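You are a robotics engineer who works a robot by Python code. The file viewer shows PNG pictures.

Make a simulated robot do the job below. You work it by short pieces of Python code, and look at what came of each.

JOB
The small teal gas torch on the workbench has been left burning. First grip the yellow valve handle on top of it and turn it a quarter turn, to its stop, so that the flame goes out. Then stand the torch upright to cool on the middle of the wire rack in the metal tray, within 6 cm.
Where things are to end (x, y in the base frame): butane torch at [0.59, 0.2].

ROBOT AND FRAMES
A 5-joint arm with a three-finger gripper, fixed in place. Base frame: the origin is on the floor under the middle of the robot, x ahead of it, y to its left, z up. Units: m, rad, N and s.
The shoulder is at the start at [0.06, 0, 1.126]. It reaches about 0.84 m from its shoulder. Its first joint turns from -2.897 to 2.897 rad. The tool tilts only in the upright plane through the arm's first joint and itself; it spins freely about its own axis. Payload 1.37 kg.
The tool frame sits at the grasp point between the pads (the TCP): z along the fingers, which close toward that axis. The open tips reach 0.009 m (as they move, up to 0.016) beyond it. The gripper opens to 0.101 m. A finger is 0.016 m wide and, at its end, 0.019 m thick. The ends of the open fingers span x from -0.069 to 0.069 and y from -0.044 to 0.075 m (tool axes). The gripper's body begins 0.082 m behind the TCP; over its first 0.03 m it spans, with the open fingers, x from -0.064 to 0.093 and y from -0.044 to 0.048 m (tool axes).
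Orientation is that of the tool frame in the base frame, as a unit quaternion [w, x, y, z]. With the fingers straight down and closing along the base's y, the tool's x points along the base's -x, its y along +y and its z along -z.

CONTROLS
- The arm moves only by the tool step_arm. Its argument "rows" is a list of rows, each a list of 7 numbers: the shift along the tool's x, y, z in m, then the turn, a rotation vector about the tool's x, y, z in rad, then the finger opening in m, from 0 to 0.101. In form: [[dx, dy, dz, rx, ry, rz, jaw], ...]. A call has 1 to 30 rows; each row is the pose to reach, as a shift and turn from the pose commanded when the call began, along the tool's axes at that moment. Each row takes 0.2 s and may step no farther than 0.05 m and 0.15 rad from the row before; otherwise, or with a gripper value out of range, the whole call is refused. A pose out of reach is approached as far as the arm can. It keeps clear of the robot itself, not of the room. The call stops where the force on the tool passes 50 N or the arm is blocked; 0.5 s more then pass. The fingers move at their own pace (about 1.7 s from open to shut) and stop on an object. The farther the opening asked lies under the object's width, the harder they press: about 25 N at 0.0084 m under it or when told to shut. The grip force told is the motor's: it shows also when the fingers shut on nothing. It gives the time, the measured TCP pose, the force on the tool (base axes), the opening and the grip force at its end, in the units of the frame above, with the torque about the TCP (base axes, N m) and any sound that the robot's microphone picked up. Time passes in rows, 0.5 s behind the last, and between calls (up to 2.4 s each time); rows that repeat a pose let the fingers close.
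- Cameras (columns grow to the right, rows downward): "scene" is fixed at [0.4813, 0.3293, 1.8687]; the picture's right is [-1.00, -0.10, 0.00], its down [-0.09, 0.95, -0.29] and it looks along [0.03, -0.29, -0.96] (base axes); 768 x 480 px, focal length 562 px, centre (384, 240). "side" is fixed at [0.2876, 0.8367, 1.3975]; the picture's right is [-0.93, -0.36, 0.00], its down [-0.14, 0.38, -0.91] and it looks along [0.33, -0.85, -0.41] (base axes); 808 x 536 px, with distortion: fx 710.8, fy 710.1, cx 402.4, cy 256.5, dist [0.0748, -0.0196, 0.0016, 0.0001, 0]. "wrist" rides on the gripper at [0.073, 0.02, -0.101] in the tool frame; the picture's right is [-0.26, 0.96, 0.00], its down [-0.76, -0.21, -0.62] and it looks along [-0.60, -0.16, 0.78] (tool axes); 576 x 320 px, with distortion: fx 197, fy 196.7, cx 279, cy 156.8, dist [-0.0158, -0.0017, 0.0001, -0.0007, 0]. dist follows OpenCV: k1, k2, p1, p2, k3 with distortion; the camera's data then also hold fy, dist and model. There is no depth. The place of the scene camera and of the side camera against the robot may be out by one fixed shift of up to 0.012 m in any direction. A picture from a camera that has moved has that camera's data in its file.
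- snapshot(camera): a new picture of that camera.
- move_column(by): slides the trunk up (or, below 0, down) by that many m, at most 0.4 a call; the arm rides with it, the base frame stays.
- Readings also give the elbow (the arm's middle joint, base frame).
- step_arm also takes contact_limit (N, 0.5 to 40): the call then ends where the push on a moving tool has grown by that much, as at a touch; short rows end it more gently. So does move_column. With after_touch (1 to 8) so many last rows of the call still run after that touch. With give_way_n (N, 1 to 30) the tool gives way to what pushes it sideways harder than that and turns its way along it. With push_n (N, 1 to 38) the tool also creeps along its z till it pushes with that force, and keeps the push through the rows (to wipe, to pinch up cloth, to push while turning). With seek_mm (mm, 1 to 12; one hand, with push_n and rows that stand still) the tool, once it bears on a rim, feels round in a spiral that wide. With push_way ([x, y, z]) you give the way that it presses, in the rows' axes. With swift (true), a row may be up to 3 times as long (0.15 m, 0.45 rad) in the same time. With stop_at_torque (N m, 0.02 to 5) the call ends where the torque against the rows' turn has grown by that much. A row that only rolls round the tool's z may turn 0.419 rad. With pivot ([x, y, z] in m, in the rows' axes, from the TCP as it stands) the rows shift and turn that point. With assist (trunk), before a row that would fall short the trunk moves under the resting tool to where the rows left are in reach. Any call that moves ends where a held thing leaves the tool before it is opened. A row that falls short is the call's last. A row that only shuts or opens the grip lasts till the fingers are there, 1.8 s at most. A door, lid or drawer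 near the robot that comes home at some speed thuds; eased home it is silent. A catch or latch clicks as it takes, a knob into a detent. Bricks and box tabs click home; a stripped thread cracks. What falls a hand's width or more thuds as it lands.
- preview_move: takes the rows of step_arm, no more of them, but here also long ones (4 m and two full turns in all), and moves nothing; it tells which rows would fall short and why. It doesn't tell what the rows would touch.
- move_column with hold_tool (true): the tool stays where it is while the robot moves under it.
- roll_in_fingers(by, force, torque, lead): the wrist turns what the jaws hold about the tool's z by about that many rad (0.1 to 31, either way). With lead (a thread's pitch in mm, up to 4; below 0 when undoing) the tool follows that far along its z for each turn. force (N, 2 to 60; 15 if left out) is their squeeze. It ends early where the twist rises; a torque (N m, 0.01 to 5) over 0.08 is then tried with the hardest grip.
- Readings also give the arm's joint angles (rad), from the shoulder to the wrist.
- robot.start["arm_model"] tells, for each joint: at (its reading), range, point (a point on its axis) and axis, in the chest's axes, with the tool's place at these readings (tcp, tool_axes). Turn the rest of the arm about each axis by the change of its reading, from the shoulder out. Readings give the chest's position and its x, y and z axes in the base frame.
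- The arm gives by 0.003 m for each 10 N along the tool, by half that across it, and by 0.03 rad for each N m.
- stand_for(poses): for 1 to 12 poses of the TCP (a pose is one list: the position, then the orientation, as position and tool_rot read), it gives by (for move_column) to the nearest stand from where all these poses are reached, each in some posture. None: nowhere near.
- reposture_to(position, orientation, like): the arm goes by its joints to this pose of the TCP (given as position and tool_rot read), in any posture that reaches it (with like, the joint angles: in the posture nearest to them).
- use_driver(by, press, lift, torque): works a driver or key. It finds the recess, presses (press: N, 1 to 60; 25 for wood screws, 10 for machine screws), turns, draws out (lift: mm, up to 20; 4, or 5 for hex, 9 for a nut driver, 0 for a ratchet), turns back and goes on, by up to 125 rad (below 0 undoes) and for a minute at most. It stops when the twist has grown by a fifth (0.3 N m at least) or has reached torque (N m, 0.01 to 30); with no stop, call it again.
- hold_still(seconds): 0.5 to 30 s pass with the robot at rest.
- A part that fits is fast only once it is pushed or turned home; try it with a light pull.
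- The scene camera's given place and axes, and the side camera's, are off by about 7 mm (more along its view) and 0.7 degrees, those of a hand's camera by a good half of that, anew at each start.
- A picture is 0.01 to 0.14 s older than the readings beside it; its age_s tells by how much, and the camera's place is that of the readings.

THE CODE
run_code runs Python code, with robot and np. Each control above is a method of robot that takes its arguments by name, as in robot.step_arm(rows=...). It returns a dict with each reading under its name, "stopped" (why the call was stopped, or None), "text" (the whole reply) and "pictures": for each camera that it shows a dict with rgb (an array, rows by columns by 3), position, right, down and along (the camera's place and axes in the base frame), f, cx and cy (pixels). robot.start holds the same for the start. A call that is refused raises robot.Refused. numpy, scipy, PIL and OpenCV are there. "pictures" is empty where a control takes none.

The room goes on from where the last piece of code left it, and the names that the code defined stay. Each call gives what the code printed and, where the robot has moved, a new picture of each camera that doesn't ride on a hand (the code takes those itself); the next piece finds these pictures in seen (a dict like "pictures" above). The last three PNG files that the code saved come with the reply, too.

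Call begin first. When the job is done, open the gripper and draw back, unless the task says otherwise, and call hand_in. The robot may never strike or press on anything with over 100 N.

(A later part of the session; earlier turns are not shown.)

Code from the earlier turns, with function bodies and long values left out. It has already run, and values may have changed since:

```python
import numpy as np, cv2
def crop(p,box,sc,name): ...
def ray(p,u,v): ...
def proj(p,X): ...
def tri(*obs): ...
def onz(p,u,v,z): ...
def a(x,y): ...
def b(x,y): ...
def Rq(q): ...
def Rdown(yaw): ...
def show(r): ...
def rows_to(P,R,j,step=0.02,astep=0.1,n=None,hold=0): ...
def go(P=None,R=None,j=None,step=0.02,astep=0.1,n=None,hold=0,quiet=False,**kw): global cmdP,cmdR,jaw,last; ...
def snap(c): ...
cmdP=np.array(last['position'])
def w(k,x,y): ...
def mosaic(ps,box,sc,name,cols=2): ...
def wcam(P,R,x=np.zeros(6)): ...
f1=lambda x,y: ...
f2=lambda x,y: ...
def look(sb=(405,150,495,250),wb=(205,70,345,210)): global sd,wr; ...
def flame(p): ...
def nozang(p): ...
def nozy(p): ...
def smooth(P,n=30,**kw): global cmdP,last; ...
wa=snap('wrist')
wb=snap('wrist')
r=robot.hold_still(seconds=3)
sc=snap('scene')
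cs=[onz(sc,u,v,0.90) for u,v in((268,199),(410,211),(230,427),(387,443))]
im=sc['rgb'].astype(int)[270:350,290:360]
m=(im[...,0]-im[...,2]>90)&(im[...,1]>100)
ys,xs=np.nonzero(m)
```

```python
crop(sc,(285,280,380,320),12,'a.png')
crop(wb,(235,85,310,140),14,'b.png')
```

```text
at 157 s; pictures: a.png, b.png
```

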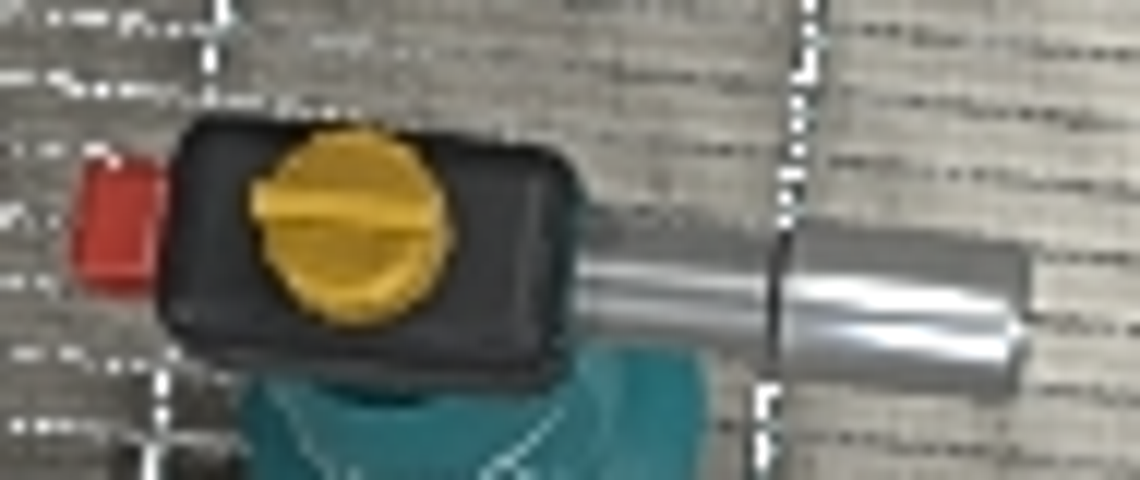

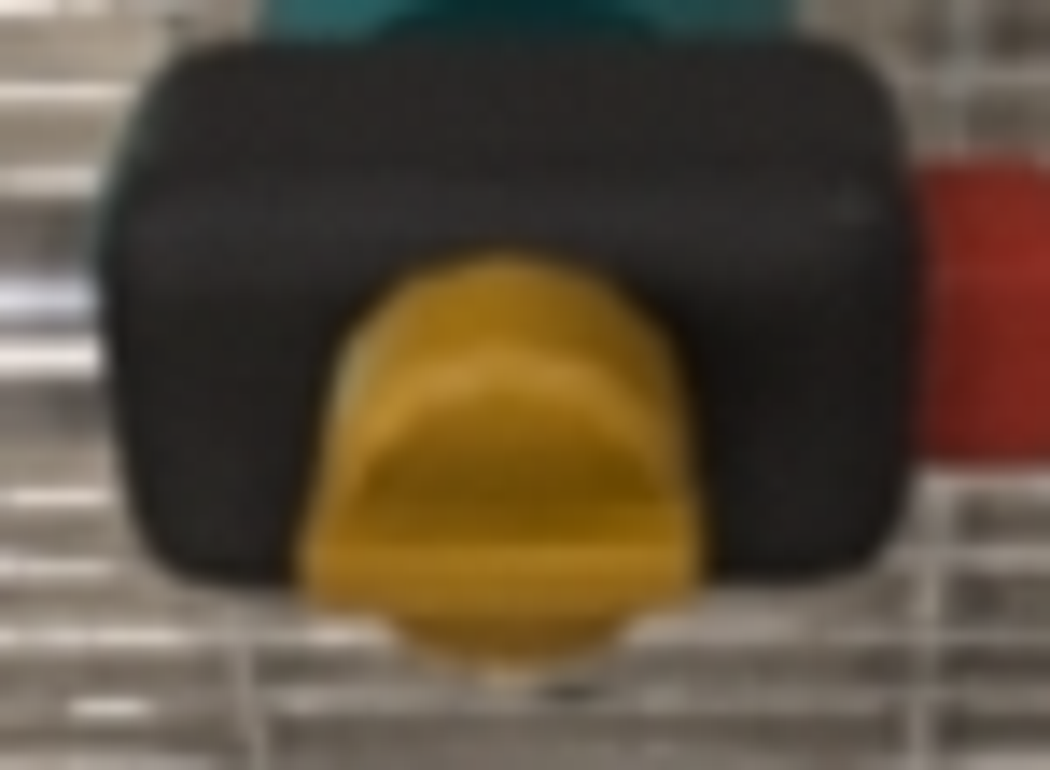

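Request:
hand_in()

```text
Handed in.
```

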